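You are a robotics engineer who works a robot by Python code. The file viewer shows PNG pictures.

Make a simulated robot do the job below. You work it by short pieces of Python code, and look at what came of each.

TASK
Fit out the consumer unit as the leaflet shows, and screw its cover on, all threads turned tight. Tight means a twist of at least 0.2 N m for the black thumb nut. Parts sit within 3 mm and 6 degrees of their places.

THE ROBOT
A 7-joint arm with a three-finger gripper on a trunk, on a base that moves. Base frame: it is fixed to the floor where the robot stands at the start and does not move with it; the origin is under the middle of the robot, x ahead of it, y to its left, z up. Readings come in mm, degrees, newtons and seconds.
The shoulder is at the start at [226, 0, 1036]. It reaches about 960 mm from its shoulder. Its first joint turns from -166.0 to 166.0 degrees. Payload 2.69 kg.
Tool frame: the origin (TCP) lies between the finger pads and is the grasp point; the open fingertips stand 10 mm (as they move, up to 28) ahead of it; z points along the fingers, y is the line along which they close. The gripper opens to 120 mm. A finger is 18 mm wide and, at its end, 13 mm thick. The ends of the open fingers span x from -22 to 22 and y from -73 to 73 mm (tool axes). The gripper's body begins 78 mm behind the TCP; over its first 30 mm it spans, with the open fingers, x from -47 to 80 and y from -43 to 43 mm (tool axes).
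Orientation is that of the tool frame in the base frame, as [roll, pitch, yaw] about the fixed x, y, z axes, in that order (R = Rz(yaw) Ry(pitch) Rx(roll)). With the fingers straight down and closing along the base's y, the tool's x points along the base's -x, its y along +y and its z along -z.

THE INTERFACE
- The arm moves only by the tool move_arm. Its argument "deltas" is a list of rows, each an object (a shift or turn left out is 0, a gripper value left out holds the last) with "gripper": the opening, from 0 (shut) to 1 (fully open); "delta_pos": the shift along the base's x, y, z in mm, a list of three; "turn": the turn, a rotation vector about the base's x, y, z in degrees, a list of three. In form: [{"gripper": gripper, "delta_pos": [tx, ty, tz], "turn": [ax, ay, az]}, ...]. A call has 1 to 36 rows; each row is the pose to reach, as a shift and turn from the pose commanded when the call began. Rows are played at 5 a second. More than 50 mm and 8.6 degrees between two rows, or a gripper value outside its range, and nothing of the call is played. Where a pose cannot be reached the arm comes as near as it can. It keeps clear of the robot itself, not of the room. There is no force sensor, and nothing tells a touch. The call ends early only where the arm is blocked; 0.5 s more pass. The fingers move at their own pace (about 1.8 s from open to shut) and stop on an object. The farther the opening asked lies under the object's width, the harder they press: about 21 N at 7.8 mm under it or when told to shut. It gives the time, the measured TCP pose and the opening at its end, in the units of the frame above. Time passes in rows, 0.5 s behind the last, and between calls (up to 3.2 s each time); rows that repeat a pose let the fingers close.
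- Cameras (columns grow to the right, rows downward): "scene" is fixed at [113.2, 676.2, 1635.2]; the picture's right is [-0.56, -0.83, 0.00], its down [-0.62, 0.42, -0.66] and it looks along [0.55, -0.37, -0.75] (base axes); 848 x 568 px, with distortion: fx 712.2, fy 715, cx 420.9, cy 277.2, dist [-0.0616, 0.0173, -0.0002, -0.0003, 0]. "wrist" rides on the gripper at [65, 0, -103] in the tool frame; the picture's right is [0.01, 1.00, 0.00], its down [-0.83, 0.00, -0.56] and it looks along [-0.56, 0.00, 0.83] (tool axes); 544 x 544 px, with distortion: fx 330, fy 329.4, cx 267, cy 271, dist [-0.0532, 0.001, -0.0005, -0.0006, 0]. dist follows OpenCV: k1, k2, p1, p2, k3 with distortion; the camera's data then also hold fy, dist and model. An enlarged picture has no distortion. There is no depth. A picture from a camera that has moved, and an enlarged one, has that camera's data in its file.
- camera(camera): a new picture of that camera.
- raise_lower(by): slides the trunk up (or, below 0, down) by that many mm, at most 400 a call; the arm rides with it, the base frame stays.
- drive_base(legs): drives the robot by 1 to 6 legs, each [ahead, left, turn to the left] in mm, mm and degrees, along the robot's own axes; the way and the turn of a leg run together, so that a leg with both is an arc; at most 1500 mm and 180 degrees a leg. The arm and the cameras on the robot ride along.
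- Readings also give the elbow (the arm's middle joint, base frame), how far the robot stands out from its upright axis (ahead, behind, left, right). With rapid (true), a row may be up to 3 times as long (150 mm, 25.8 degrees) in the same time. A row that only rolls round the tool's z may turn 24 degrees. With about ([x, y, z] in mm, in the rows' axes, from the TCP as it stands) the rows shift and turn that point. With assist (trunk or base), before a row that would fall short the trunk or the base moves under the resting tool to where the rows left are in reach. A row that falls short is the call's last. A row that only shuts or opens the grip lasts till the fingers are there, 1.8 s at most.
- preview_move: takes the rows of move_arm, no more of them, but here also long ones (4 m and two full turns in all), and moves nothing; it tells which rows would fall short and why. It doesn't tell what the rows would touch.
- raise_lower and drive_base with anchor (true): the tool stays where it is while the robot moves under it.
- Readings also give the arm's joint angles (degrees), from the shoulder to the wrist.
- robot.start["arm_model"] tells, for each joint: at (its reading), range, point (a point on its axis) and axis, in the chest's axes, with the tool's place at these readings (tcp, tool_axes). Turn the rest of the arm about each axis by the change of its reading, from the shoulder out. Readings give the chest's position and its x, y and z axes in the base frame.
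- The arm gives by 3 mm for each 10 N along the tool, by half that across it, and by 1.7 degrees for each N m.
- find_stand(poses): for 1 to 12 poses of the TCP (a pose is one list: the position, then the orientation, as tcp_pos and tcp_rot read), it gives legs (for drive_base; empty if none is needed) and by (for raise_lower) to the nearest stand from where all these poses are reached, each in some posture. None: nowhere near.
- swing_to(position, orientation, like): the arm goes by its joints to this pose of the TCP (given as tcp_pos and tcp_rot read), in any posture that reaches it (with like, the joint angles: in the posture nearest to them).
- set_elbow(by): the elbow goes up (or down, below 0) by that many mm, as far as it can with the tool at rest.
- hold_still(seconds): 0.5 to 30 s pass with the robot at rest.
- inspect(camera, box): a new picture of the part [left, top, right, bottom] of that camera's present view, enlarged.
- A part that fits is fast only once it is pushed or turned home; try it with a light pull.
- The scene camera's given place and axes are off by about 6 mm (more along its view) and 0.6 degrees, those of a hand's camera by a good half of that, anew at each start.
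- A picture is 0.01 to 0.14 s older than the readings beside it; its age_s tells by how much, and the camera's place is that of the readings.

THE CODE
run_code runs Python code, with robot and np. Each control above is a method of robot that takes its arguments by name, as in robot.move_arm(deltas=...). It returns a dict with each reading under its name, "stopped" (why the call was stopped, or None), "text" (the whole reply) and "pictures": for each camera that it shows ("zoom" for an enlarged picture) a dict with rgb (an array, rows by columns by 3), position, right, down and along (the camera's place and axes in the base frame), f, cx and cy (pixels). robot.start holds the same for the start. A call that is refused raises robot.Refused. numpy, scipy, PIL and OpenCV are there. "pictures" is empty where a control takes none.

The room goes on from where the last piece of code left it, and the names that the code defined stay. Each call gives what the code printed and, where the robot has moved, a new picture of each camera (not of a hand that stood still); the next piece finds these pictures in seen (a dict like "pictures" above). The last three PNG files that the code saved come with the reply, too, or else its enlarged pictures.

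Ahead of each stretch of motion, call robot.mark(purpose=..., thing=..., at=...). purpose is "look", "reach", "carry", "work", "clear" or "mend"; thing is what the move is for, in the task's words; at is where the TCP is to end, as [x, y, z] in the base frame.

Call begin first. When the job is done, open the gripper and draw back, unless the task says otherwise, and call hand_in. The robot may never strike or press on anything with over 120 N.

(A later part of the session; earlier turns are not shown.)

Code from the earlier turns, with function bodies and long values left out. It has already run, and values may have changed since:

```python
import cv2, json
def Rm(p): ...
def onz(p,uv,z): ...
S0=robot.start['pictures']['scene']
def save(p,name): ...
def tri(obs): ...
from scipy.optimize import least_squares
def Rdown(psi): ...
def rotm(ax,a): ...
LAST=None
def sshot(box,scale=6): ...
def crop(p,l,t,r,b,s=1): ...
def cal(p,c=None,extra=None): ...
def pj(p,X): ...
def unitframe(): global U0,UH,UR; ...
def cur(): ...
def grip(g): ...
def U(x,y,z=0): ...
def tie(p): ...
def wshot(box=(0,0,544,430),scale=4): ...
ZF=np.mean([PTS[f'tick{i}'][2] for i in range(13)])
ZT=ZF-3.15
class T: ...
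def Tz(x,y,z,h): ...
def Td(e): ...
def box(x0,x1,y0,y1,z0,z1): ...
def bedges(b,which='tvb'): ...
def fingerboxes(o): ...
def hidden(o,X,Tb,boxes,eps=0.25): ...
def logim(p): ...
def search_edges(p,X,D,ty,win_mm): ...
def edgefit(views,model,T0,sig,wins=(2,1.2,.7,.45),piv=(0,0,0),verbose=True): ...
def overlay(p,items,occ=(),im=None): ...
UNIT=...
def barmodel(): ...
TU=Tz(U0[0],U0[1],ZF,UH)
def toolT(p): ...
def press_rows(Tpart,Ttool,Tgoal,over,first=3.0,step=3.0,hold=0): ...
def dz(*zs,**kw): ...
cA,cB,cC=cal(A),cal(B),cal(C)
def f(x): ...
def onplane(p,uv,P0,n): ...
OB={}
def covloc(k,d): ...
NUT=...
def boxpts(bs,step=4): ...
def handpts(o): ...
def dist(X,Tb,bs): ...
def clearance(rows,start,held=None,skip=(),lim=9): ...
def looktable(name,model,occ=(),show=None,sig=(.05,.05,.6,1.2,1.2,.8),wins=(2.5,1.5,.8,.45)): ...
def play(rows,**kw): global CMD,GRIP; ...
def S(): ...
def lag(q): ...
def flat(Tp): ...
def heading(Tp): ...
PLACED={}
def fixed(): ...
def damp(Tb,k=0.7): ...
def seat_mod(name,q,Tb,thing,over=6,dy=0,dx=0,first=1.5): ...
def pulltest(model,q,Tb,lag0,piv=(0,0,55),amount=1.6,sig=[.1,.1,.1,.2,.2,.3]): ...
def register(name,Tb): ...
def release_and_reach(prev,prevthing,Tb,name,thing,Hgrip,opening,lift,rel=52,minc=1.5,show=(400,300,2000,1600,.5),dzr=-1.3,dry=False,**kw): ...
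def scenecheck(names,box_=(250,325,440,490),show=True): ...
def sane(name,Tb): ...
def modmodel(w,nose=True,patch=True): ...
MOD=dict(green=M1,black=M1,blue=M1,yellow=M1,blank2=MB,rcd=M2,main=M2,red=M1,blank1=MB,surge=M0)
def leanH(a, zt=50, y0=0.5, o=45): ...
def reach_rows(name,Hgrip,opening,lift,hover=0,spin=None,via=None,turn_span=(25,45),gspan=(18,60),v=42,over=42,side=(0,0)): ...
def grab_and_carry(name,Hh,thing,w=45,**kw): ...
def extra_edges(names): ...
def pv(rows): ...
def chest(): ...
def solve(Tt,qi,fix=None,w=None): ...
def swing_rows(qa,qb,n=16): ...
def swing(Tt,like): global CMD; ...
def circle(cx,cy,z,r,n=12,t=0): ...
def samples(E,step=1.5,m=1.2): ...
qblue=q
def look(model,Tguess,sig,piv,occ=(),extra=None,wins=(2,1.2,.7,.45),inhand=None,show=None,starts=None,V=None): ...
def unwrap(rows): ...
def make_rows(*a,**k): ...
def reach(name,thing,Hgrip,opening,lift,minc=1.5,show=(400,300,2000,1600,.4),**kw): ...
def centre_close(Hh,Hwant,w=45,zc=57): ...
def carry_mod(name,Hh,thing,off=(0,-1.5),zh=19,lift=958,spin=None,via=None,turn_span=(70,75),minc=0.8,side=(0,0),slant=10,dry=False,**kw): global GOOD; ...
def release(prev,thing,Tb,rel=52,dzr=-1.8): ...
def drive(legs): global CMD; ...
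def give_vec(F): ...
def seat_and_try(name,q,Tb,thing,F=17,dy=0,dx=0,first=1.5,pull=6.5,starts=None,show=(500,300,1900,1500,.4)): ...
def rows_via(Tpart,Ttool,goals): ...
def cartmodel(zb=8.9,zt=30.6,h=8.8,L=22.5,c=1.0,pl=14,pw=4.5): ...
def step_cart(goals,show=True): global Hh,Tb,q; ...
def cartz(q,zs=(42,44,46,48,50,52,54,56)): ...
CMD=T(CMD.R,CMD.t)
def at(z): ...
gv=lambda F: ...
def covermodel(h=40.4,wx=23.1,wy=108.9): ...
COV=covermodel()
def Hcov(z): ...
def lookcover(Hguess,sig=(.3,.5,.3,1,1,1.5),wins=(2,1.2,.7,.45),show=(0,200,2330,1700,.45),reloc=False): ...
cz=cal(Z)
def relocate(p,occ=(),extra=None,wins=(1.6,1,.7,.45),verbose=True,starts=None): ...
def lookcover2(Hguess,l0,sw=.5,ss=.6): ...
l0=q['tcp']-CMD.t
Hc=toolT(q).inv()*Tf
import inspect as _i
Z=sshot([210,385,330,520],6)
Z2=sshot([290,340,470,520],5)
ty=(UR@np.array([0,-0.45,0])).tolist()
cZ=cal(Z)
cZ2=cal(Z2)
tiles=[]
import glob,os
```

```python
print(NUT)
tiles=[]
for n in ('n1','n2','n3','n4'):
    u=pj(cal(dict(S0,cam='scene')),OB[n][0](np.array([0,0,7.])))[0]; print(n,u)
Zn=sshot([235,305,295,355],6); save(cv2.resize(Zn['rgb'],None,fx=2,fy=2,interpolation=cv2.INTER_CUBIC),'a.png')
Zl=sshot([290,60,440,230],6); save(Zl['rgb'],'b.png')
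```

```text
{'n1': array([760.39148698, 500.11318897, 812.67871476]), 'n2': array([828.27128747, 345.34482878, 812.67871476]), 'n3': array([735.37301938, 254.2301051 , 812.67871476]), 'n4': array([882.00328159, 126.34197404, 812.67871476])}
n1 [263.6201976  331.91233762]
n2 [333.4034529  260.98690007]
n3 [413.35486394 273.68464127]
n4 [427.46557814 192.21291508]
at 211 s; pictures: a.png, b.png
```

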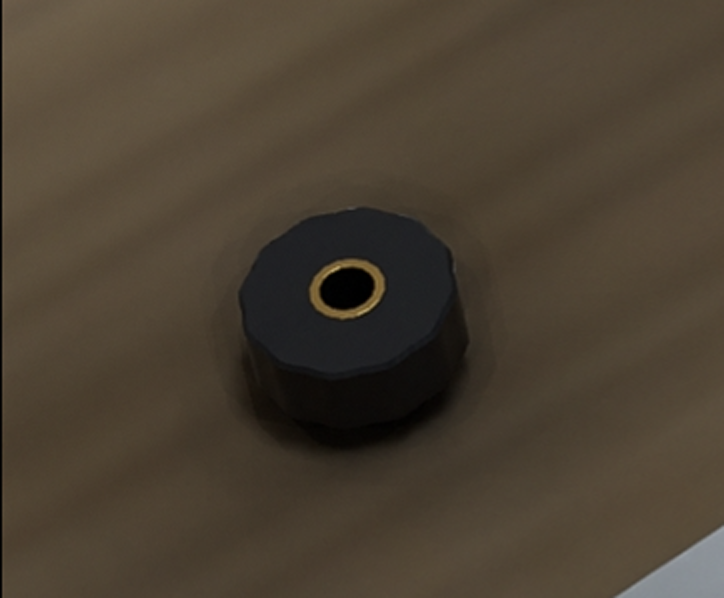

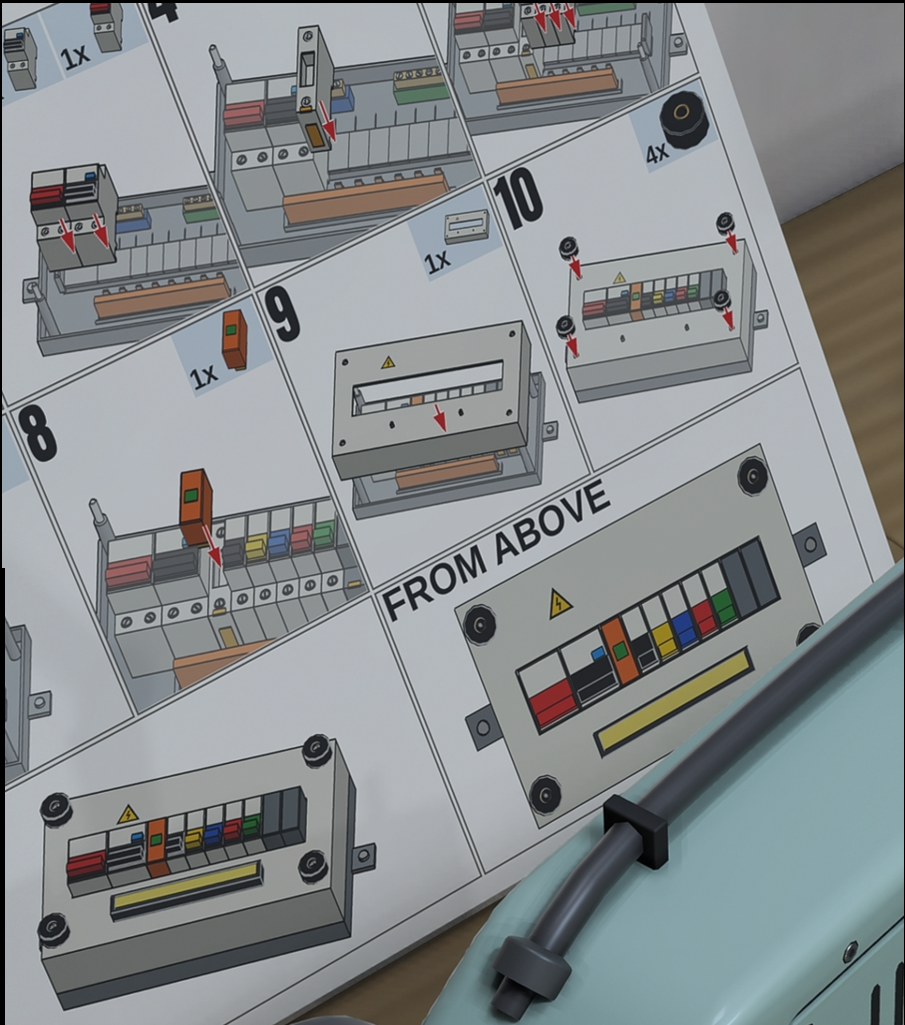

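```python
for row in (dict(delta_pos=[0,0,20],turn=(CMD.R[:,2]*20).tolist()),dict(delta_pos=[30,0,20],turn=[0,0,20]),dict(delta_pos=[0,0,1],turn=[0,0,20])):
    try: robot.move_arm(deltas=[row,dict(delta_pos=[0,0,900])])
    except robot.Refused as e: print(row,'->',e)
STUD={'BL':(62,121),'FL':(-62,121),'BR':(62,-121),'FR':(-62,-121)}
qn=np.array(LAST['joint angles'])
for k,(x,y) in STUD.items():
    Tt=T(Rdown(188),U(x,y,ZF+89)); qq,e=solve(Tt,qn); print(k,Tt.t.round(1),qq.round(0),round(e,2))
for k,p_ in NUT.items():
    Tt=T(Rdown(188),[p_[0],p_[1],ZT+31]); qq,e=solve(Tt,qn); print(k,Tt.t.round(1),qq.round(0),round(e,2))
print([ (j['range']) for j in robot.start['arm_model']['joints']] if 'joints' in robot.start['arm_model'] else robot.start['arm_model'])
```

```text
{'delta_pos': [0, 0, 20], 'turn': [-0.06585756555477036, 0.03306217307747355, -19.999864241383502]} -> row 1 steps farther than a row can; nothing moved
{'delta_pos': [30, 0, 20], 'turn': [0, 0, 20]} -> row 1 steps farther than a row can; nothing moved
{'delta_pos': [0, 0, 1], 'turn': [0, 0, 20]} -> row 2 steps farther than a row can; nothing moved
BL [636.  593.5 890.8] [  1. 104. -88.  86. 103. -93.  85.] 0.0
FL [513.3 575.9 890.8] [  2. 106. -85. 106. 107. -90. 104.] 0.0
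BR [670.4 354.  890.8] [ 39. 102. -80. 113. 105. -94.  74.] 0.0
FR [547.7 336.3 890.8] [ 44. 101. -74. 135. 110. -93.  92.] 0.0
n1 [760.4 500.1 829.7] [ 13.  98. -92.  81.  98. -90.  67.] 0.0
n2 [828.3 345.3 829.7] [ 30.  98. -91.  83.  98. -90.  52.] 0.0
n3 [735.4 254.2 829.7] [ 51.  99. -88. 110.  99. -89.  58.] 0.0
n4 [882.  126.3 829.7] [ 48.  97. -91.  76.  97. -90.  26.] 0.0
{'at': [-14.91, 103.04, 53.64, 123.9, -123.01, -110.73, -119.5], 'range': [[-164.0, 164.0], [-66.0, 124.0], [-147.0, 147.0], [2.0, 147.0], [-164.0, 164.0], [-115.0, 115.0], [-172.0, 172.0]], 'point': [[100.0, 0.0, 100.0], [100.0, 0.0, 0.0], [201.7, 27.1, 24.4], [441.7, 61.6, 101.6], [417.7, -40.9, 160.3], [305.1, -240.2, 246.9], [305.0, -240.2, 176.9]], 'axis': [[0.0, 0.0, -1.0], [0.2574, -0.9663, 0.0], [0.9414, 0.2507, 0.2256], [0.3282, -0.5261, -0.7845], [-0.4603, -0.8143, 0.3536], [-0.8705, 0.4922, 0.0003], [0.0, 0.0005, -1.0]], 'slides': [False, False, False, False, False, False, False], 'tcp': [305.0, -240.1, 11.5], 'tool_axes': [[-1.0, -0.0004, 0.0], [-0.0004, 1.0, 0.0005], [0.0, 0.0005, -1.0]]}
at 211 s; pictures: scene, wrist
```

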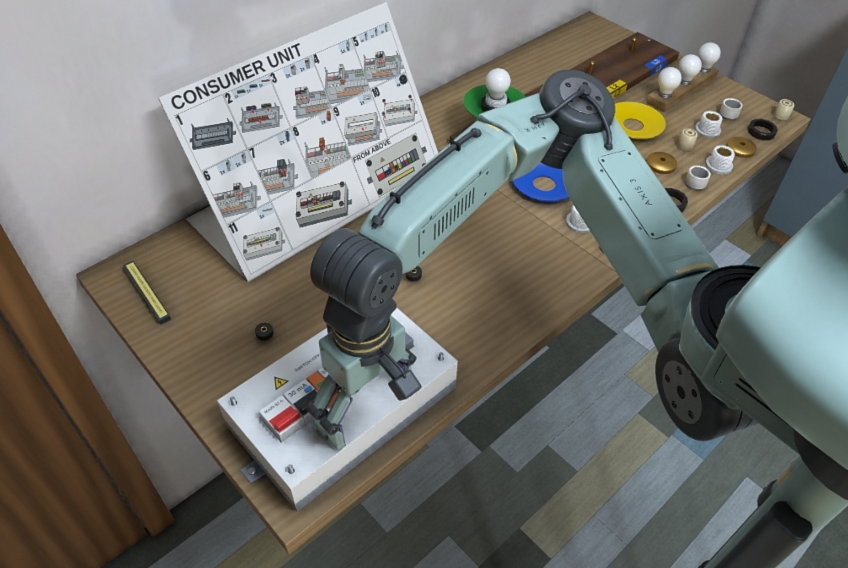

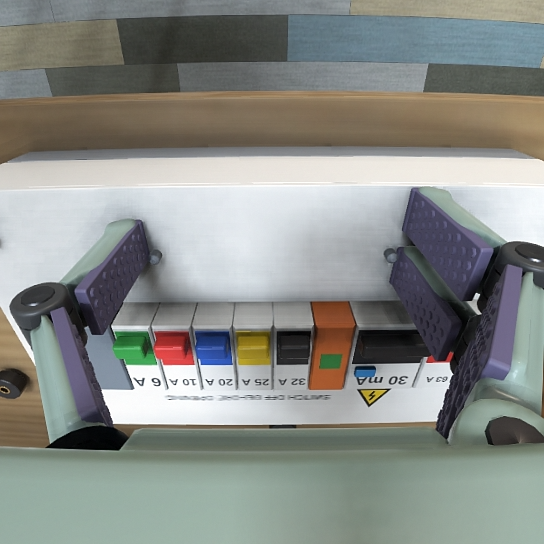

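```python
robot.mark(purpose='carry',thing='cover',at=[535.2,455.5,877])
sh=UR@np.array([0.2,0,0])
r=play([dict(delta_pos=[sh[0],sh[1],-2]),dict(delta_pos=[sh[0],sh[1],-3.8])])
TC=TU*T(t=[0,0,17.45]); OB['cover']=(TC,COV['B']+[box(-52.5,-47.5,s*50-2.5,s*50+2.5,40,46) for s in (1,-1)])
robot.mark(purpose='clear',thing='cover',at=[535.2,455.5,930])
r=grip(114)
n=NUT['n1']; Tg=T(Rdown(308),[n[0],n[1],ZT+66])
rows=make_rows([CMD.t+[0,0,66],[n[0],n[1],944],Tg.t],Tg.R,44,start=S(),grip_span=(30,60),turn_span=(26,20),spin=120,rad=30,v1=3)
c=clearance(rows[2:],S(),skip=('unit',)); ok=pv(rows)
if ok and all(v[0]>3 for k,v in c.items() if k!='cover'):
    robot.mark(purpose='reach',thing='black thumb nut',at=[n[0],n[1],ZT+31])
    r=play(rows)
    V=wshot((130,130,410,410),5); save(V['rgb'],'a.png')
    Zc=sshot([200,270,470,520],5); save(Zc['rgb'],'b.png')
```

```text
t 211.8 tcp [535.6, 456.3, 879.8] [179.9, -0.1, -172.0] open 104.8 q [22, 105, -81, 123, 107, -89, 100] 
t 212.4 tcp [534.4, 455.2, 877.3] [179.9, -0.1, -172.0] open 114.3 q [22, 105, -82, 123, 107, -89, 100] 
17 rows, near: {}
19 every row is in reach
t 216.6 tcp [761.7, 500.1, 865.1] [179.8, 0.3, -52.2] open 43.7 q [12, 95, -82, 79, 94, -98, -53]
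at 217 s; pictures: scene, wrist, a.png, b.png
```

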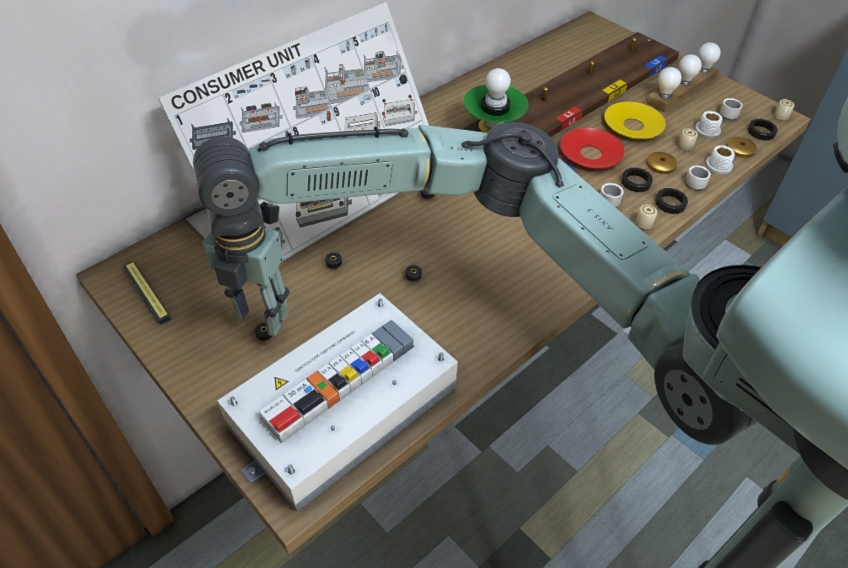

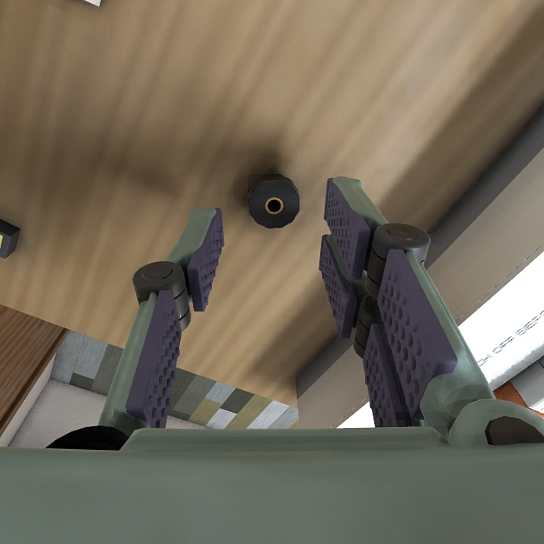

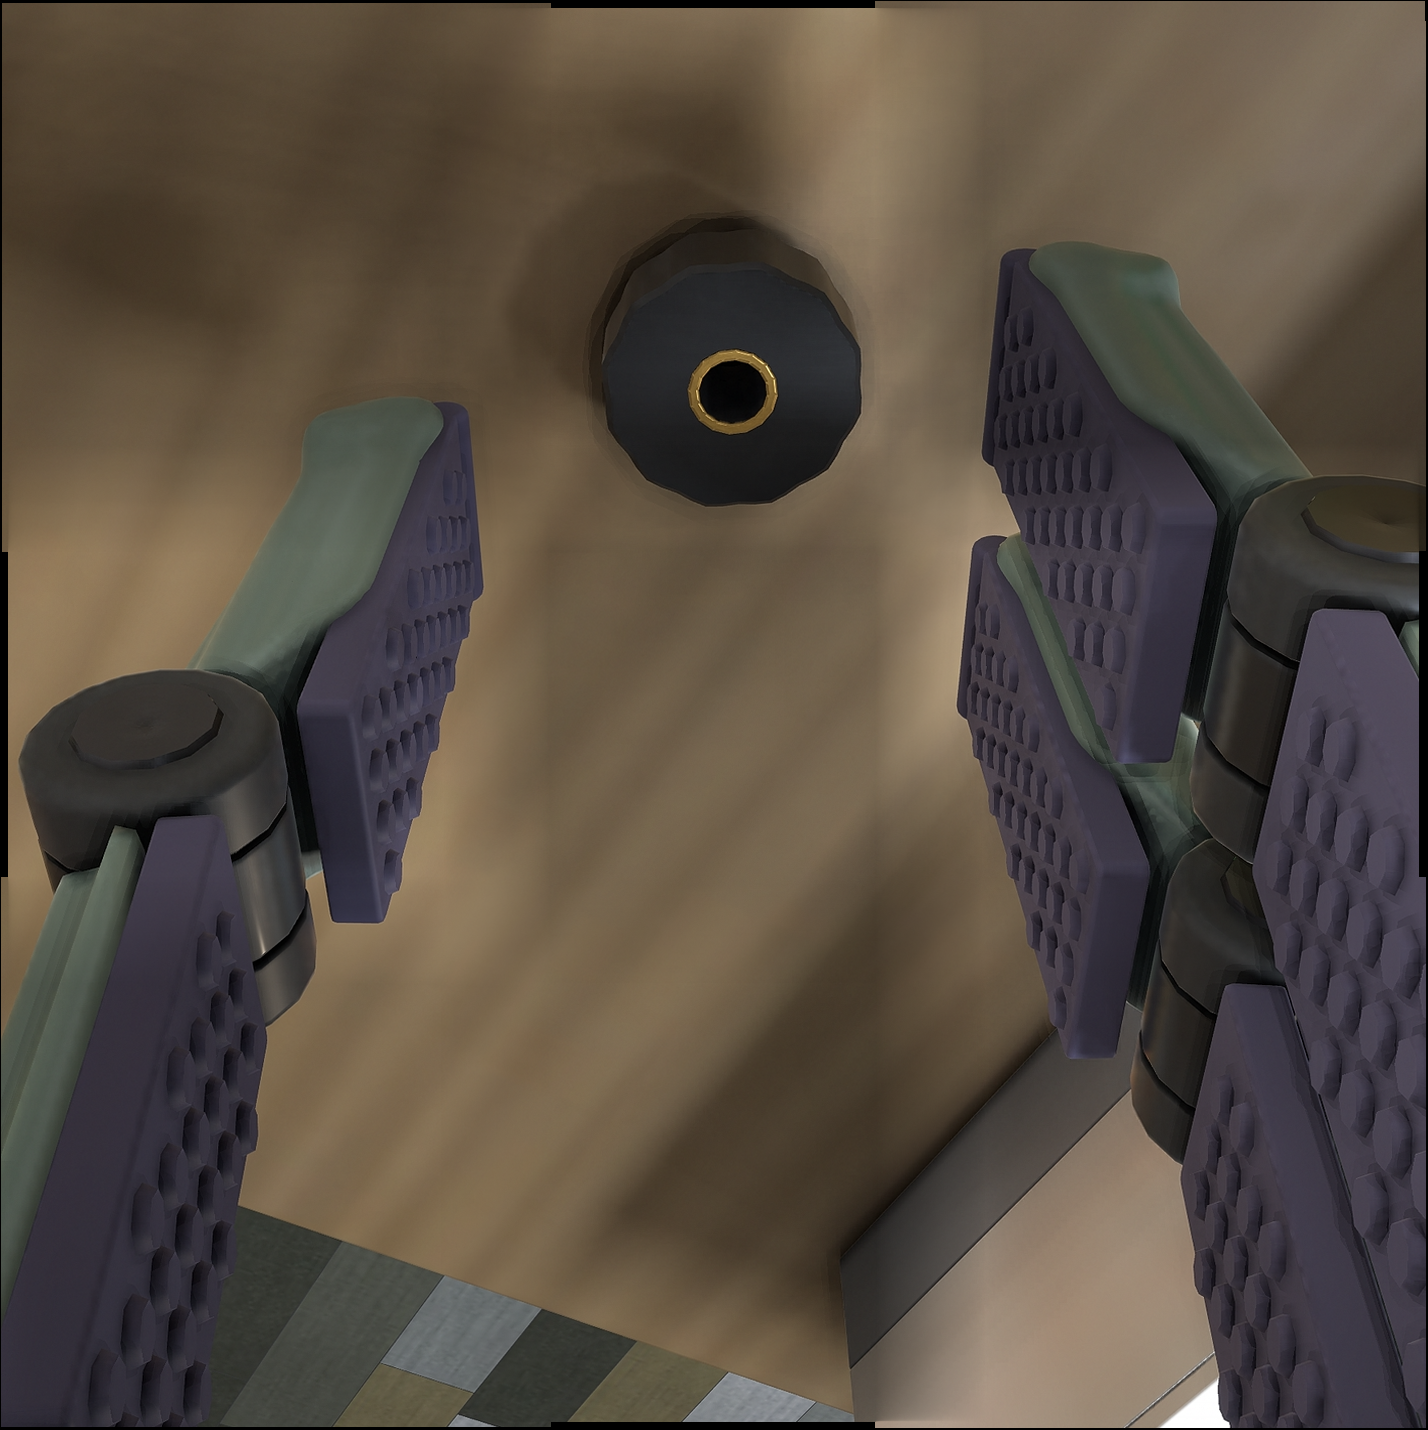

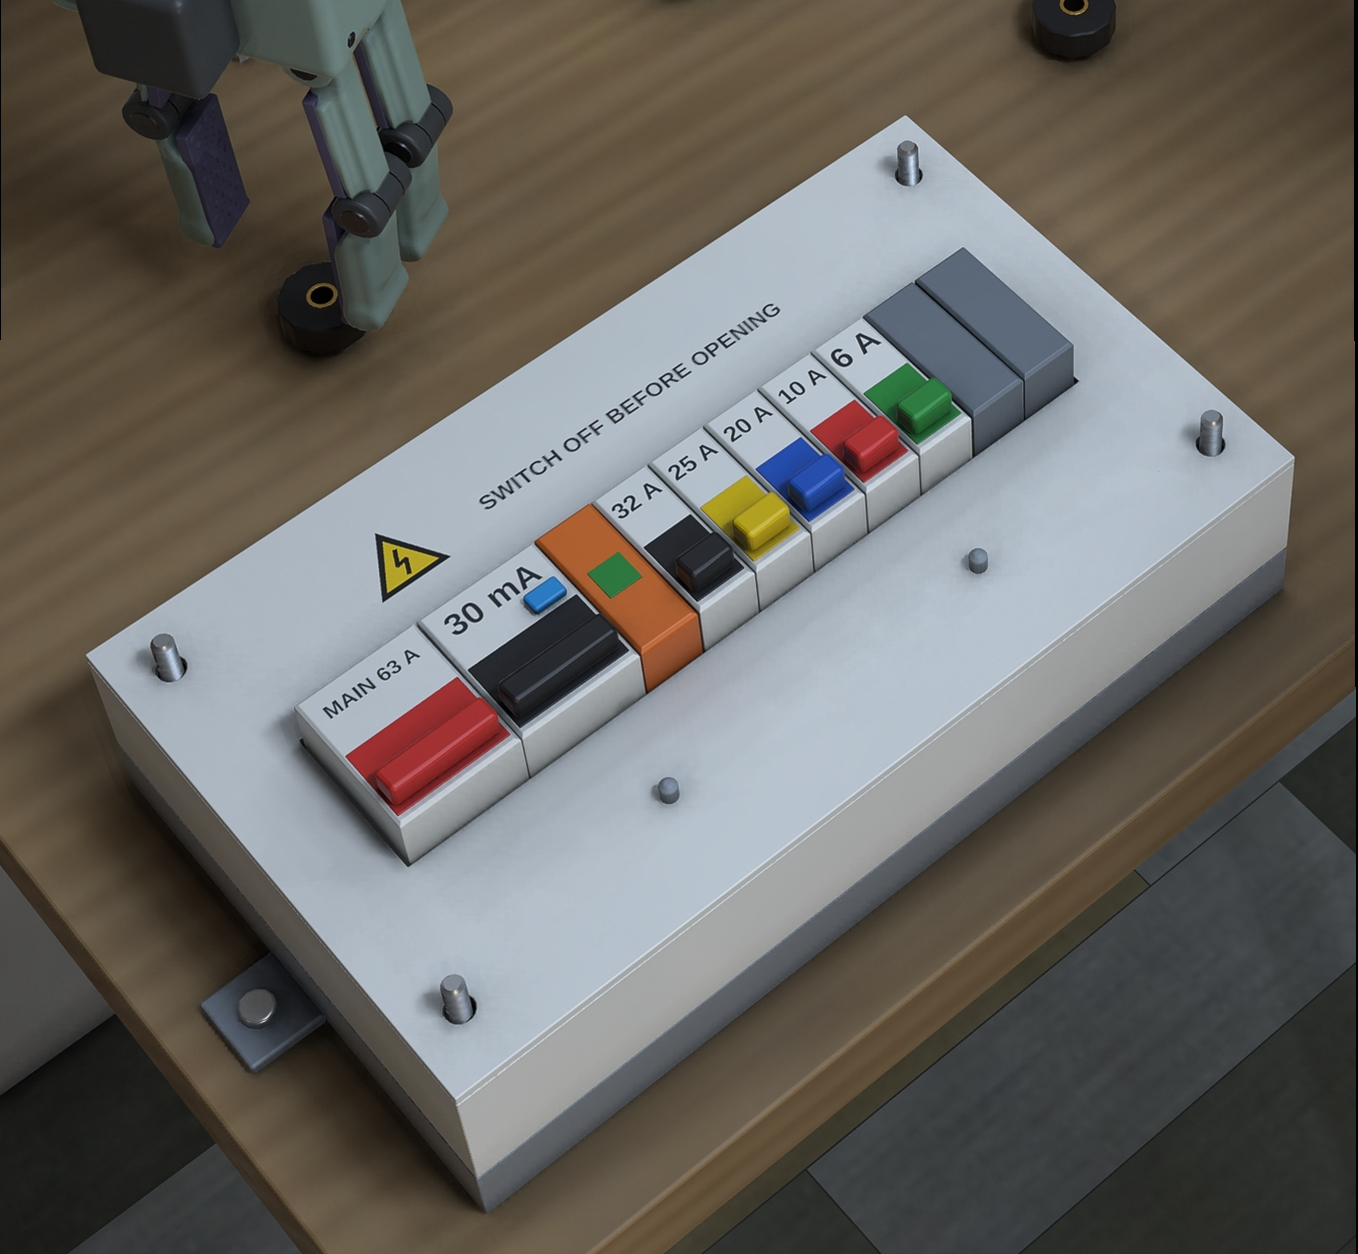

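```python
z=cal(Zc)
Tu=edgefit([(z,fixed()+[OB['cover']])],dict(B=UNIT['B'],E=UNIT['E']+extra_edges(list(PLACED))['E']),TU,[.01,.01,.03,.4,.4,.05],wins=(1,.6,.4)); C_=TU*Tu.inv(); z['position']=C_(z['position']); z['right'],z['down'],z['along']=Rm(z)@C_.R.T
Ts=edgefit([(z,fixed())],COV,TC,[.5,.5,.3,1,1,1],(1.5,1,.7,.45),(0,0,40)); print('scene: in unit',TU.inv()*Ts)
W=wshot((280,90,544,430),5); cw=cal(W)
im=overlay(cw,[(UNIT,TU,(0,255,255)),(COV,TC,(255,0,255))],[(toolT(cw),fingerboxes(44))]); save(np.hstack([cw['rgb'],im])[::2,::2],'b.png')
cv=cal(V)
uv_ring=np.array([[733,391.5]]); uv_s=np.array([[322,295.]])
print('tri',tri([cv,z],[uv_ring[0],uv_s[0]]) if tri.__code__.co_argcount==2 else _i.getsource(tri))
for h in (10,11,12,13,14):
    P=onz(cv,np.array([[733,391.5],[604,383],[862,375],[688,391],[778,391],[699,391],[767,391],[731,506],[735,264]]),ZT+h)
    print(h,P[0].round(2),'dia',np.linalg.norm(P[1]-P[2]).round(2),np.linalg.norm(P[7]-P[8]).round(2),'ring',np.linalg.norm(P[3]-P[4]).round(2),np.linalg.norm(P[5]-P[6]).round(2), 'scene',onz(z,uv_s,ZT+h).round(2))
save(crop(cv,560,170,910,540,3),'a.png')
```

```text
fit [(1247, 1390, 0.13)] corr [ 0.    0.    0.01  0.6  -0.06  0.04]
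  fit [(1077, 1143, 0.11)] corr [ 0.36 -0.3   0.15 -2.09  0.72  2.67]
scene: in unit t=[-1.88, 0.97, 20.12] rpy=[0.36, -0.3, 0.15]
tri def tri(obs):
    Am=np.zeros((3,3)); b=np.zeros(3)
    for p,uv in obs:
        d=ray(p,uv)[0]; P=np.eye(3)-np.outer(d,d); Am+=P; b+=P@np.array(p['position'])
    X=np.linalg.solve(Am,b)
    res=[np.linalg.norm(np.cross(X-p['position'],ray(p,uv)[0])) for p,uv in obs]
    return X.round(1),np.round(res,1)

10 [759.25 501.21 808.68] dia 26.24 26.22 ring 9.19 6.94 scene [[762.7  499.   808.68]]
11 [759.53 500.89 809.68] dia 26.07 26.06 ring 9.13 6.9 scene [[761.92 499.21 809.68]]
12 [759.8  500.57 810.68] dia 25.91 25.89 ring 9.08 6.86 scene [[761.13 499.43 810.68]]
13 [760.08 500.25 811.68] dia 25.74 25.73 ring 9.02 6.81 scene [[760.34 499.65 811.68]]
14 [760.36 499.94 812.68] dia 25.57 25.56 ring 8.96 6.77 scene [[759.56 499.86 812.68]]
at 217 s; pictures: b.png, a.png
```

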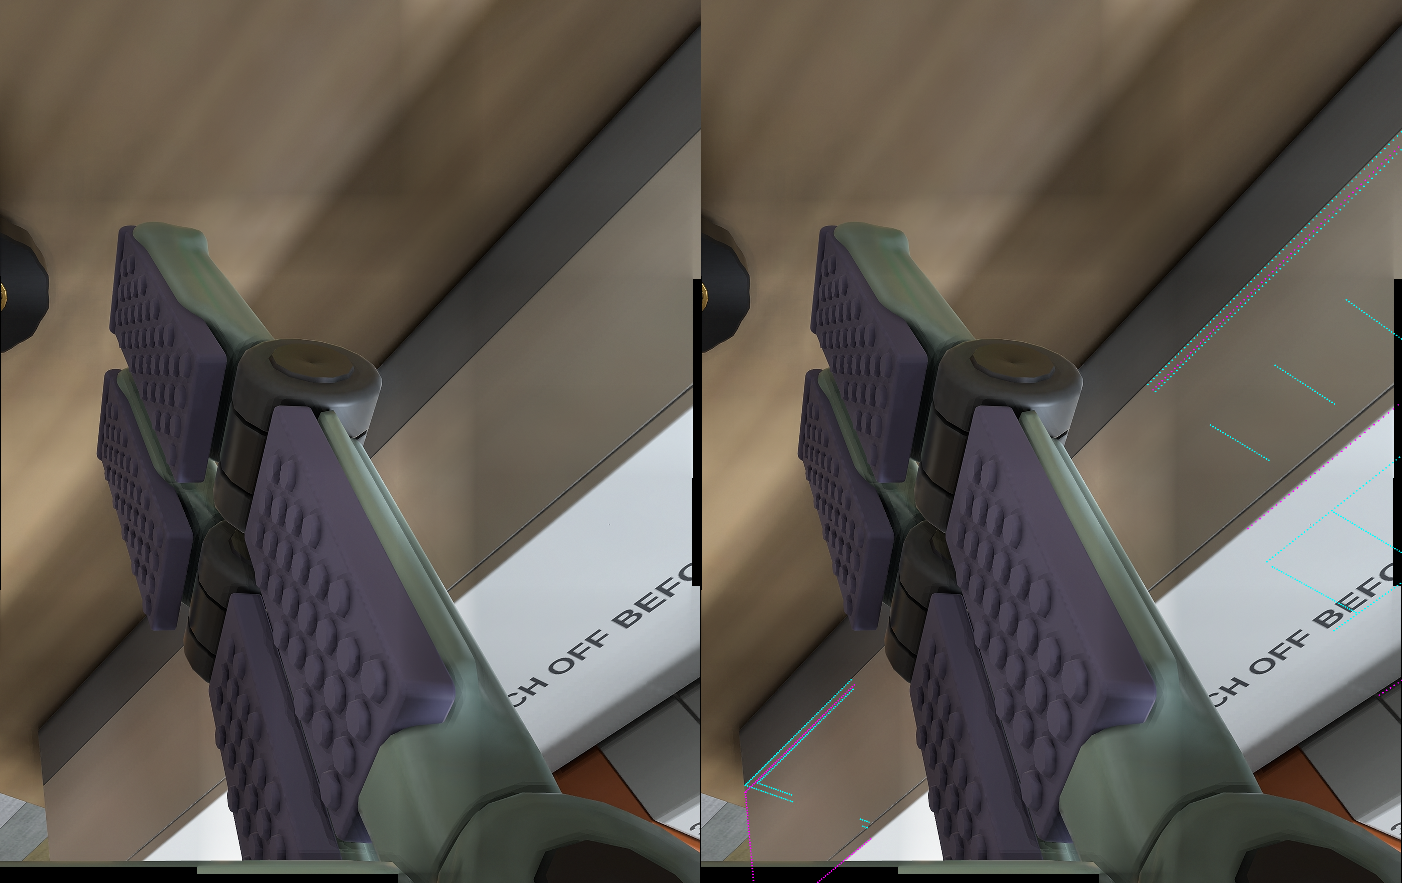

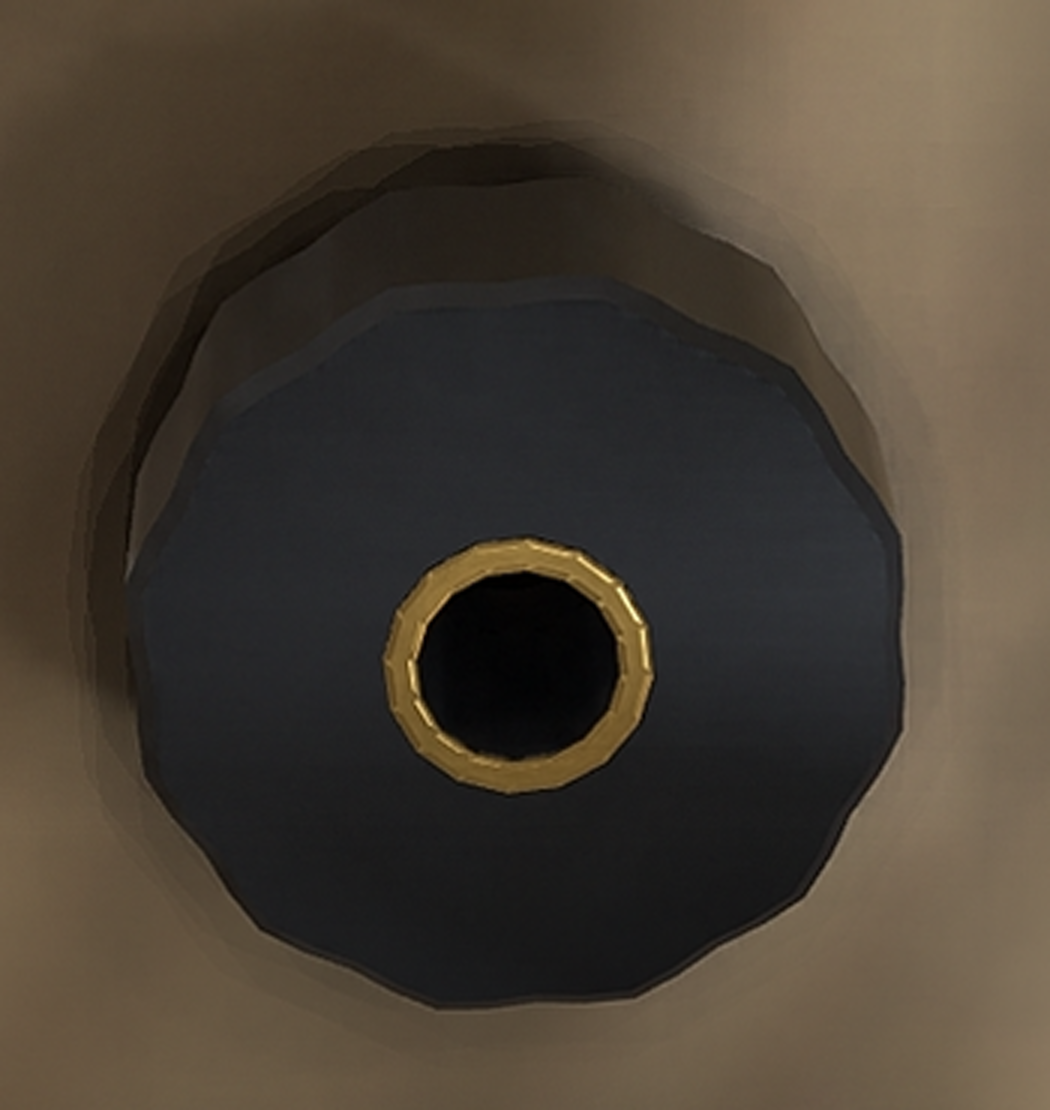

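```python
from scipy.ndimage import map_coordinates as mc, gaussian_filter1d as g1
NH=13.3
def planeimg(p,Tn,z,half=17,res=.05):
    a=np.arange(-half,half+1e-6,res); X,Y=np.meshgrid(a,a); P=np.c_[X.ravel(),Y.ravel(),np.full(X.size,z)]
    u=pj(p,Tn(P)).astype(np.float32)
    return cv2.remap(p['rgb'],u[:,0].reshape(X.shape),u[:,1].reshape(X.shape),cv2.INTER_CUBIC),a
def ringfit(p,Tn,z=NH,half=12):
    im,a=planeimg(p,Tn,z,half); f=im.astype(float); y=(f[...,0]+f[...,1])/2-f[...,2]
    dark=cv2.GaussianBlur(f.mean(2),(0,0),3)
    k=np.zeros((261,261),np.float32); rr=np.hypot(*np.meshgrid(np.arange(261)-130,np.arange(261)-130))*.05
    k[(rr>3.5)&(rr<4.4)]=1; k/=k.sum(); k2=((rr>4.9)&(rr<6.4)).astype(np.float32); k-=k2/k2.sum()
    s=cv2.filter2D(y.astype(np.float32),-1,k); i,j=np.unravel_index(s.argmax(),s.shape); c=np.array([a[j],a[i]])
    th=np.radians(np.arange(0,360,4)); r=np.arange(3.9,5.6,.025)
    for it in range(2):
        pr=mc(y,[(c[1]+np.outer(np.sin(th),r)-a[0])/.05,(c[0]+np.outer(np.cos(th),r)-a[0])/.05],order=1)
        d=-g1(pr,4,axis=1,order=1); ro=r[d.argmax(1)]; ok=d.max(1)>.35*np.percentile(d.max(1),75)
        A=np.c_[np.cos(th),np.sin(th),np.ones(len(th))]
        x=least_squares(lambda x:A[ok]@x-ro[ok],[0,0,4.5],loss='cauchy',f_scale=.06).x; c=c+x[:2]
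    return c,x[2],ok.mean()
def phasefit(p,Tn,z=NH-1.0):
    im,a=planeimg(p,Tn,z); f=np.log(im.astype(float).mean(2)+12)
    v=Tn.inv()(np.array(p['position'])); t0=np.arctan2(v[1],v[0])+np.pi
    th=t0+np.radians(np.arange(-70,70.1,1.)); r=np.arange(11.8,14.2,.025)
    pr=mc(f,[(np.outer(np.sin(th),r)-a[0])/.05,(np.outer(np.cos(th),r)-a[0])/.05],order=1)
    d=g1(pr,3,axis=1,order=1); ro=r[d.argmax(1)]
    A=np.c_[np.cos(12*th),np.sin(12*th),np.ones(len(th)),np.cos(th-t0),np.sin(th-t0)]
    x=least_squares(lambda x:np.r_[A@x-ro,x[3:]*.3],[0,0,13,0,0],loss='cauchy',f_scale=.1).x
    return np.degrees(np.arctan2(x[1],x[0]))/12,np.hypot(x[0],x[1]),x[2:]
def nutfit(p,Tn):
    c,r,okf=ringfit(p,Tn); Tn=Tn*T(t=[c[0],c[1],0]); ph,amp,x=phasefit(p,Tn)
    Tn=Tn*T(rotm([0,0,1],np.radians(ph)))
    print('  nut: ring shift',c.round(2),'r',round(r,2),'ok',round(okf,2),'vertex phase',round(ph,1),'amp',round(amp,2),'outline',x.round(2))
    return Tn
Tn=nutfit(cv,T(t=[NUT['n1'][0],NUT['n1'][1],ZT])); print(Tn, '\nin hand',toolT(cv).inv()*Tn); lag(cv)
print(ringfit(z,Tn))
save(planeimg(cv,Tn,NH-1)[0],'a.png')
```

```text
nut: ring shift [-0.21  0.13] r 4.46 ok 1.0 vertex phase -3.9 amp 0.21 outline [13.03  0.1  -0.02]
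t=[760.18, 500.24, 798.68] rpy=[0.0, 0.0, -3.9] 
in hand t=[-0.25, 0.7, 66.18] rpy=[179.93, 0.32, -48.31]
  hand minus command [0.86 0.26 0.17] [ 0.09  0.31 -0.2 ]
(array([ 0.01111826, -0.42172266]), np.float64(4.487522730307319), np.float64(1.0))
at 217 s; pictures: a.png
```

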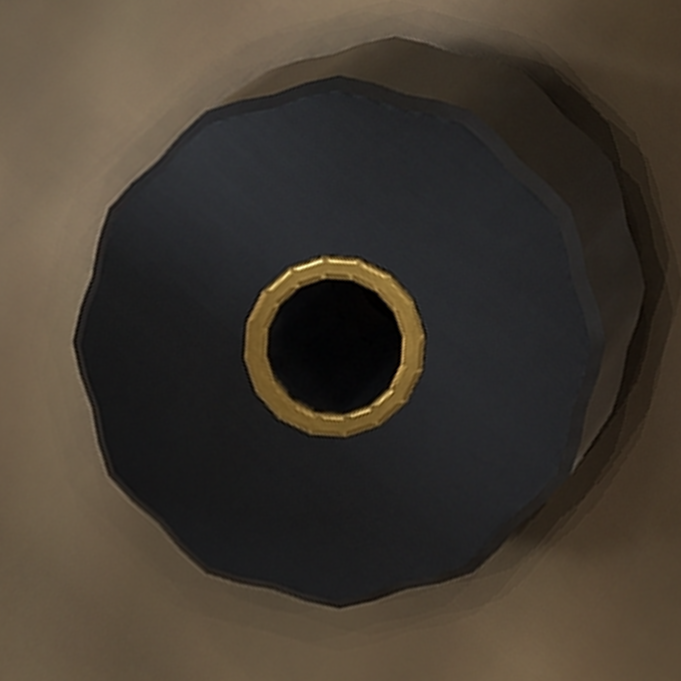

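```python
def pick_nut(cv,Tn,zt=30.9):
    psi0=np.degrees(np.arctan2(cv['R'][1,0],cv['R'][0,0])); ph=np.degrees(np.arctan2(Tn.R[1,0],Tn.R[0,0]))
    dpsi=((ph+15+90-psi0+15)%30)-15
    Rg=Rdown(psi0+dpsi); goal=Tn.t+[0,0,zt]+Rg@np.array([0,.3,0])
    d=goal-cv['tcp']; d[2]=ZT+zt-(CMD.t[2]+.1)
    psic=np.degrees(np.arctan2(CMD.R[1,0],CMD.R[0,0]))+dpsi
    rows=make_rows([CMD.t+[d[0],d[1],d[2]*.5],CMD.t+d],Rdown(psic),35,start=S(),v=14,v0=4,v1=2,rad=8,turn_span=(0,14),grip_span=(0,8))
    print('dpsi',round(dpsi,1),'d',d.round(2)); return rows
rows=pick_nut(cv,Tn); clearance(rows,S(),skip=('unit',))
r=play(rows); r=grip(0)
V=wshot((170,170,380,380),6); cv=cal(V)
Hn=T(cv['R'].T@Tn.R,[0,-.3,30.9]); Tn2=nutfit(cv,toolT(cv)*Hn); Hn=toolT(cv).inv()*Tn2; print('in hand',Hn); lag(cv)
save(cv2.resize(cv['rgb'],None,fx=.6,fy=.6,interpolation=cv2.INTER_AREA),'a.png')
```

```text
dpsi 3.3 d [ -1.3   -0.32 -35.2 ]
4 rows, near: {'n1': (1.5, 3)}
t 217.9 tcp [759.9, 500.2, 830.5] [179.7, 0.3, -49.0] open 34.4 q [12, 92, -85, 81, 91, -96, -56] 
t 218.6 tcp [759.8, 500.1, 830.6] [-179.8, 0.4, -48.9] open 24.6 q [13, 92, -84, 81, 91, -95, -56] 
  nut: ring shift [-0.25 -0.2 ] r 4.47 ok 1.0 vertex phase -0.2 amp 0.22 outline [12.97  0.07 -0.21]
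in hand t=[-0.04, 0.01, 30.9] rpy=[179.62, 0.16, -44.87]
  hand minus command [0.39 0.57 0.84] [ 0.39  0.13 -0.24]
at 219 s; pictures: scene, wrist, a.png
```

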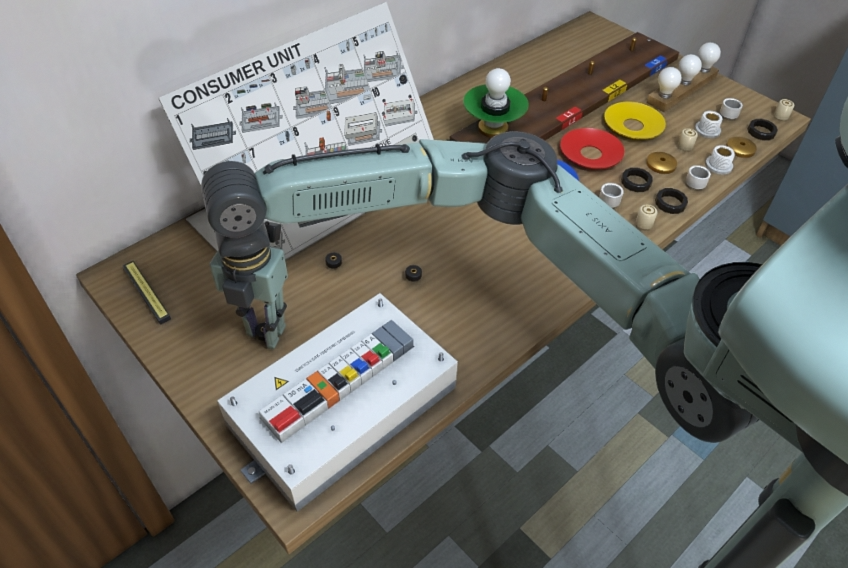

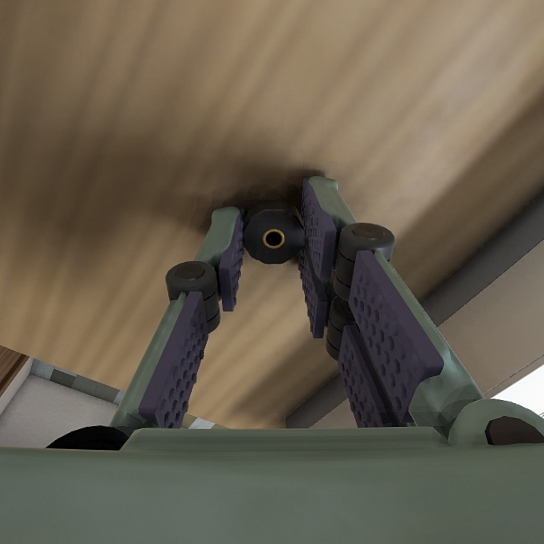

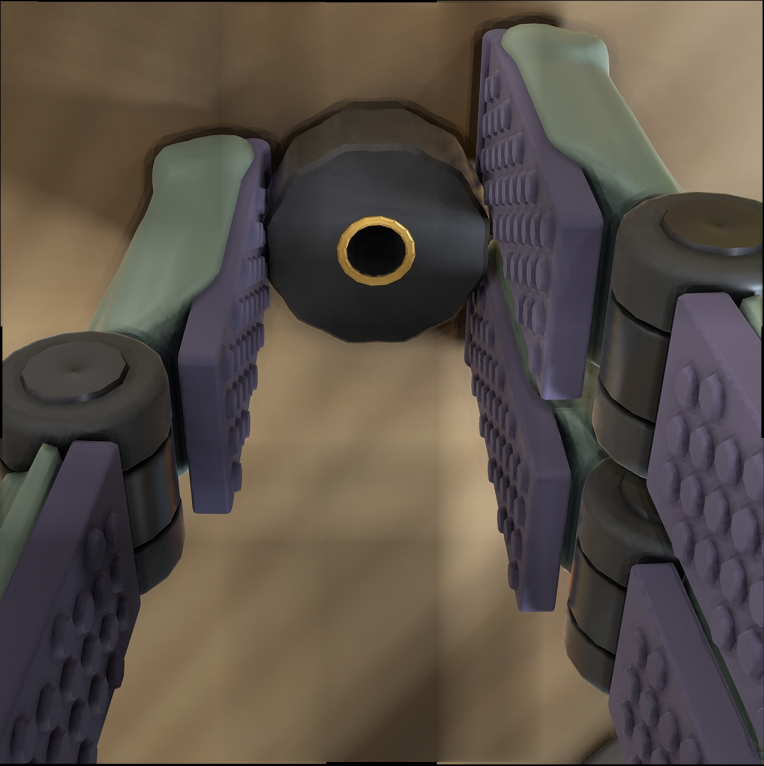

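```python
NB=[box(-12,12,-12,12,0,13.3)]
Hn=T(np.diag([1,-1,-1.])@rotm([0,0,1],np.radians(15)),[Hn.t[0],Hn.t[1],31.0])
del OB['n1']
st=U(62,121,ZF+71); Tg=T(Rdown(431),st+[0,0,44+31])
robot.mark(purpose='carry',thing='black thumb nut',at=(st+[0,0,31]).tolist())
rows=make_rows([np.r_[CMD.t[:2],Tg.t[2]+4],Tg.t],Tg.R,None,start=S(),spin=120,turn_span=(15,8),rad=55,v1=3)
c=clearance(rows,S(),(Hn,NB),lim=15); ok=pv(rows)
if ok and not c:
    r=play(rows)
    V=wshot((0,0,544,430),4); save(cv2.resize(V['rgb'],None,fx=.5,fy=.5,interpolation=cv2.INTER_AREA),'a.png')
```

```text
18 rows, near: {}
18 every row is in reach
t 222.6 tcp [635.6, 593.4, 948.9] [-179.9, -0.1, 71.0] open 24.6 q [-1, 100, -76, 83, 99, -104, -158]
at 223 s; pictures: scene, wrist, a.png
```

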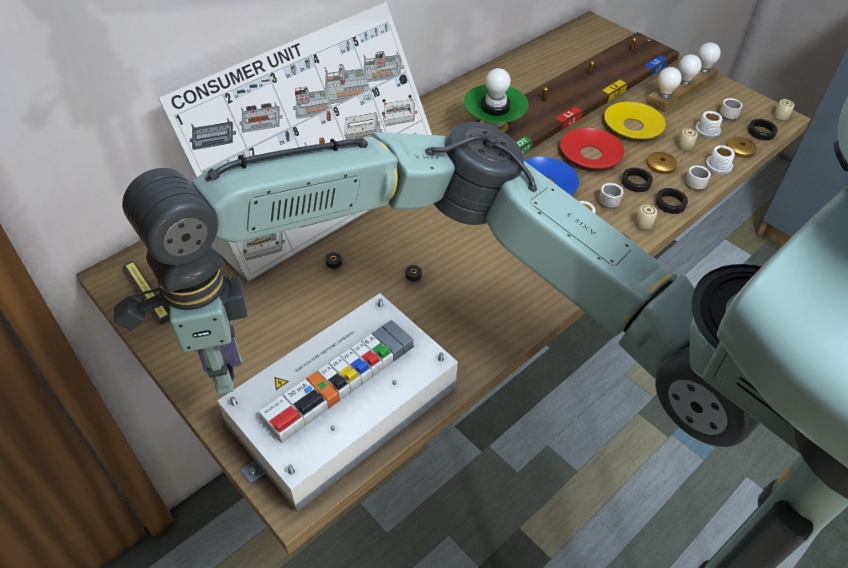

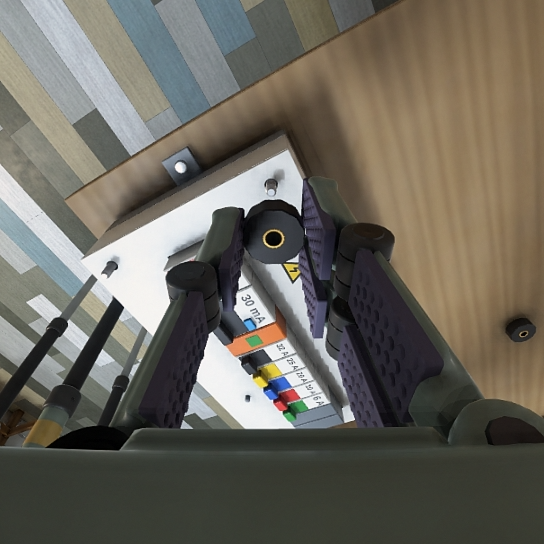

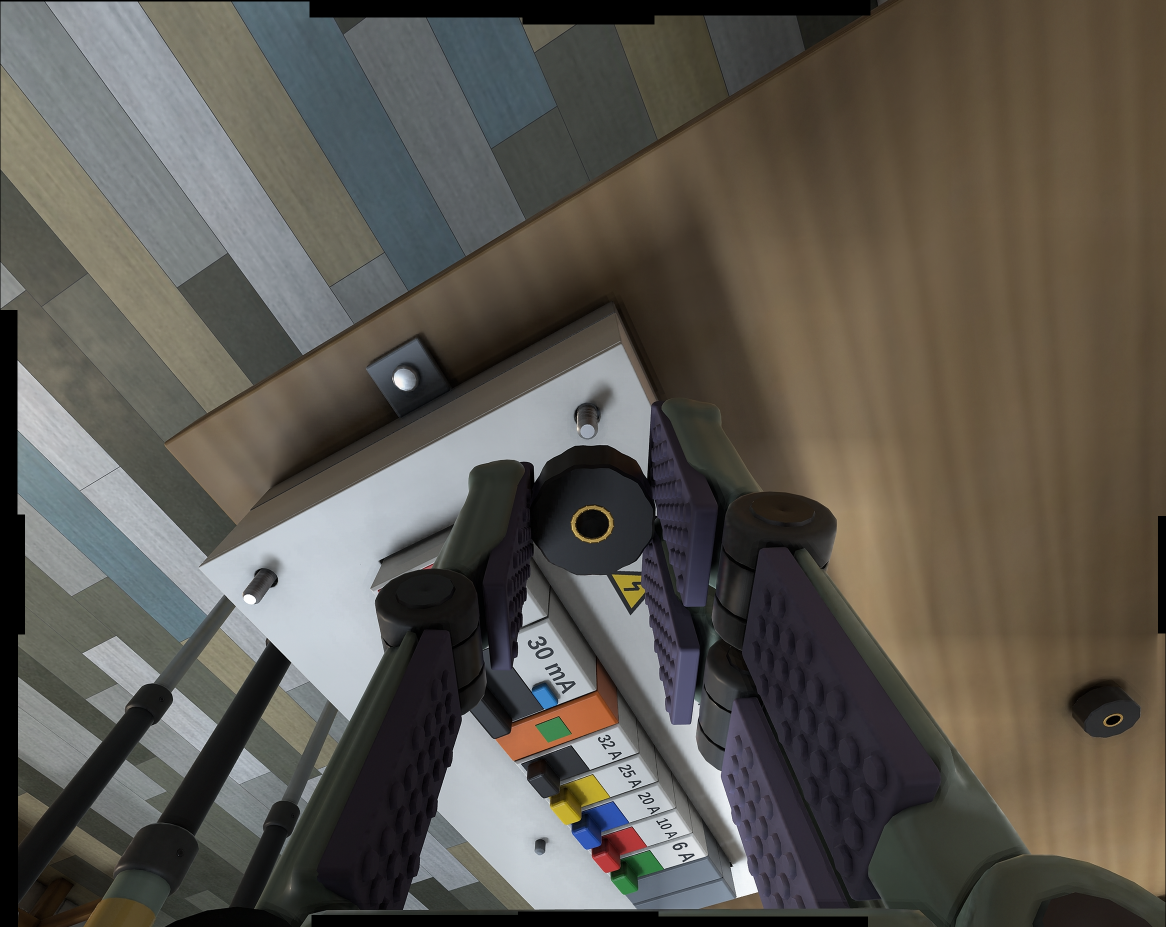

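```python
print([(np.round(a,1).tolist(),np.round(b,1).tolist(),t) for a,b,t in COV['E'][:18]])
def zfix(p): p=np.array(p,float); p[2]=p[2]+17.45 if p[2]>5 else 15.4; return tuple(p)
CE=[(zfix(a),zfix(b),t) for a,b,t in COV['E'] if np.linalg.norm(np.array(a)-b)>8]
CB=[box(-79.9,79.9,-134.9,134.9,-3,57.5)]
ne=[e for e in extra_edges(list(PLACED))['E'] if max(e[0][2],e[1][2])>60]
NOSEB=[b for n in PLACED for b in [np.array([ (TU.inv()*PLACED[n])(np.array(x[0])),(TU.inv()*PLACED[n])(np.array(x[1]))]) for x in MOD[n]['B']] if b[1][2]>60]
NOSEB=[box(b[0][0],b[1][0],b[0][1],b[1][1],b[0][2],b[1][2]) for b in NOSEB]
CLOSED=dict(E=CE+ne,B=CB+NOSEB)
def reloc2(V,occ=(),starts=((0,0),),wins=(1.6,1,.7,.45),show=None):
    q=cal(V); o=[(toolT(q),fingerboxes(V['open']))]+list(occ); best=None; piv=TU.inv()(q['tcp'])
    for dx,dy in starts:
        Tf=edgefit([(q,o)],CLOSED,TU*T(t=[dx,dy,0]),[.1,.1,.15,1.2,1.2,.8],wins,piv=piv,verbose=False)
        r=np.concatenate(edgefit.last[1]); sc=(np.abs(r)<.2).sum()/edgefit.last[0][0][6]
        if best is None or sc>best[0]: best=(sc,Tf,edgefit.last[0][0][6])
    C_=TU*best[1].inv(); q['position']=C_(q['position']); q['right'],q['down'],q['along']=Rm(q)@C_.R.T; q['tcp']=C_(q['tcp']); q['R']=C_.R@q['R']
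    print('  hand in unit',TU.inv()*toolT(q),'inliers',round(best[0],2),'of',best[2]); lag(q)
    return q
q=reloc2(V,[(toolT(cal(V))*Hn,[box(-14,14,-14,14,0,14)])])
Tn=nutfit(q,toolT(q)*Hn); print('nut in unit',TU.inv()*Tn,'\nin hand',toolT(q).inv()*Tn)
im=overlay(q,[(CLOSED,TU,(0,255,255))],[(toolT(q),fingerboxes(25))]); save(cv2.resize(im[500:1850,350:1600],None,fx=.7,fy=.7,interpolation=cv2.INTER_AREA),'a.png')
tl=[]
for s in ((62,121),(-62,121)):
    im,a=planeimg(q,TU*T(t=[s[0],s[1],0]),71,6,.025); im=im.copy()
    for th in np.radians(np.arange(0,360,15)): cv2.circle(im,(int(240+80*np.cos(th)),int(240+80*np.sin(th))),1,(255,0,0),-1)
    tl.append(im)
save(np.hstack(tl),'b.png')
```

```text
[([-79.9, -134.9, 40.2], [79.9, -134.9, 40.2], 0), ([-79.9, -134.9, 0.2], [79.9, -134.9, 0.2], 0), ([-79.9, -134.9, 0.2], [-79.9, -134.9, 40.2], 0), ([79.9, -134.9, 40.2], [79.9, 134.9, 40.2], 0), ([79.9, -134.9, 0.2], [79.9, 134.9, 0.2], 0), ([79.9, -134.9, 0.2], [79.9, -134.9, 40.2], 0), ([79.9, 134.9, 40.2], [-79.9, 134.9, 40.2], 0), ([79.9, 134.9, 0.2], [-79.9, 134.9, 0.2], 0), ([79.9, 134.9, 0.2], [79.9, 134.9, 40.2], 0), ([-79.9, 134.9, 40.2], [-79.9, -134.9, 40.2], 0), ([-79.9, 134.9, 0.2], [-79.9, -134.9, 0.2], 0), ([-79.9, 134.9, 0.2], [-79.9, 134.9, 40.2], 0), ([-23.1, -108.9, 40.4], [23.1, -108.9, 40.4], 0), ([23.1, -108.9, 40.4], [23.1, 108.9, 40.4], 0), ([23.1, 108.9, 40.4], [-23.1, 108.9, 40.4], 0), ([-23.1, 108.9, 40.4], [-23.1, -108.9, 40.4], 0), ([-58.1, -121.0, 40.4], [-58.6, -119.0, 40.4], 0), ([-58.6, -119.0, 40.4], [-60.0, -117.6, 40.4], 0)]
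  hand in unit t=[62.98, 122.14, 145.96] rpy=[-179.93, -0.12, 62.89] inliers 0.65 of 1303
  hand minus command [ 0.81  1.26 -0.04] [0.13 0.03 0.07]
  nut: ring shift [-0.09  0.1 ] r 4.37 ok 1.0 vertex phase 0.7 amp 0.21 outline [1.303e+01 9.000e-02 1.000e-02]
nut in unit t=[62.85, 122.1, 114.96] rpy=[0.04, -0.13, 78.55] 
in hand t=[-0.16, -0.06, 31.0] rpy=[180.0, 0.0, -15.65]
at 223 s; pictures: a.png, b.png
```

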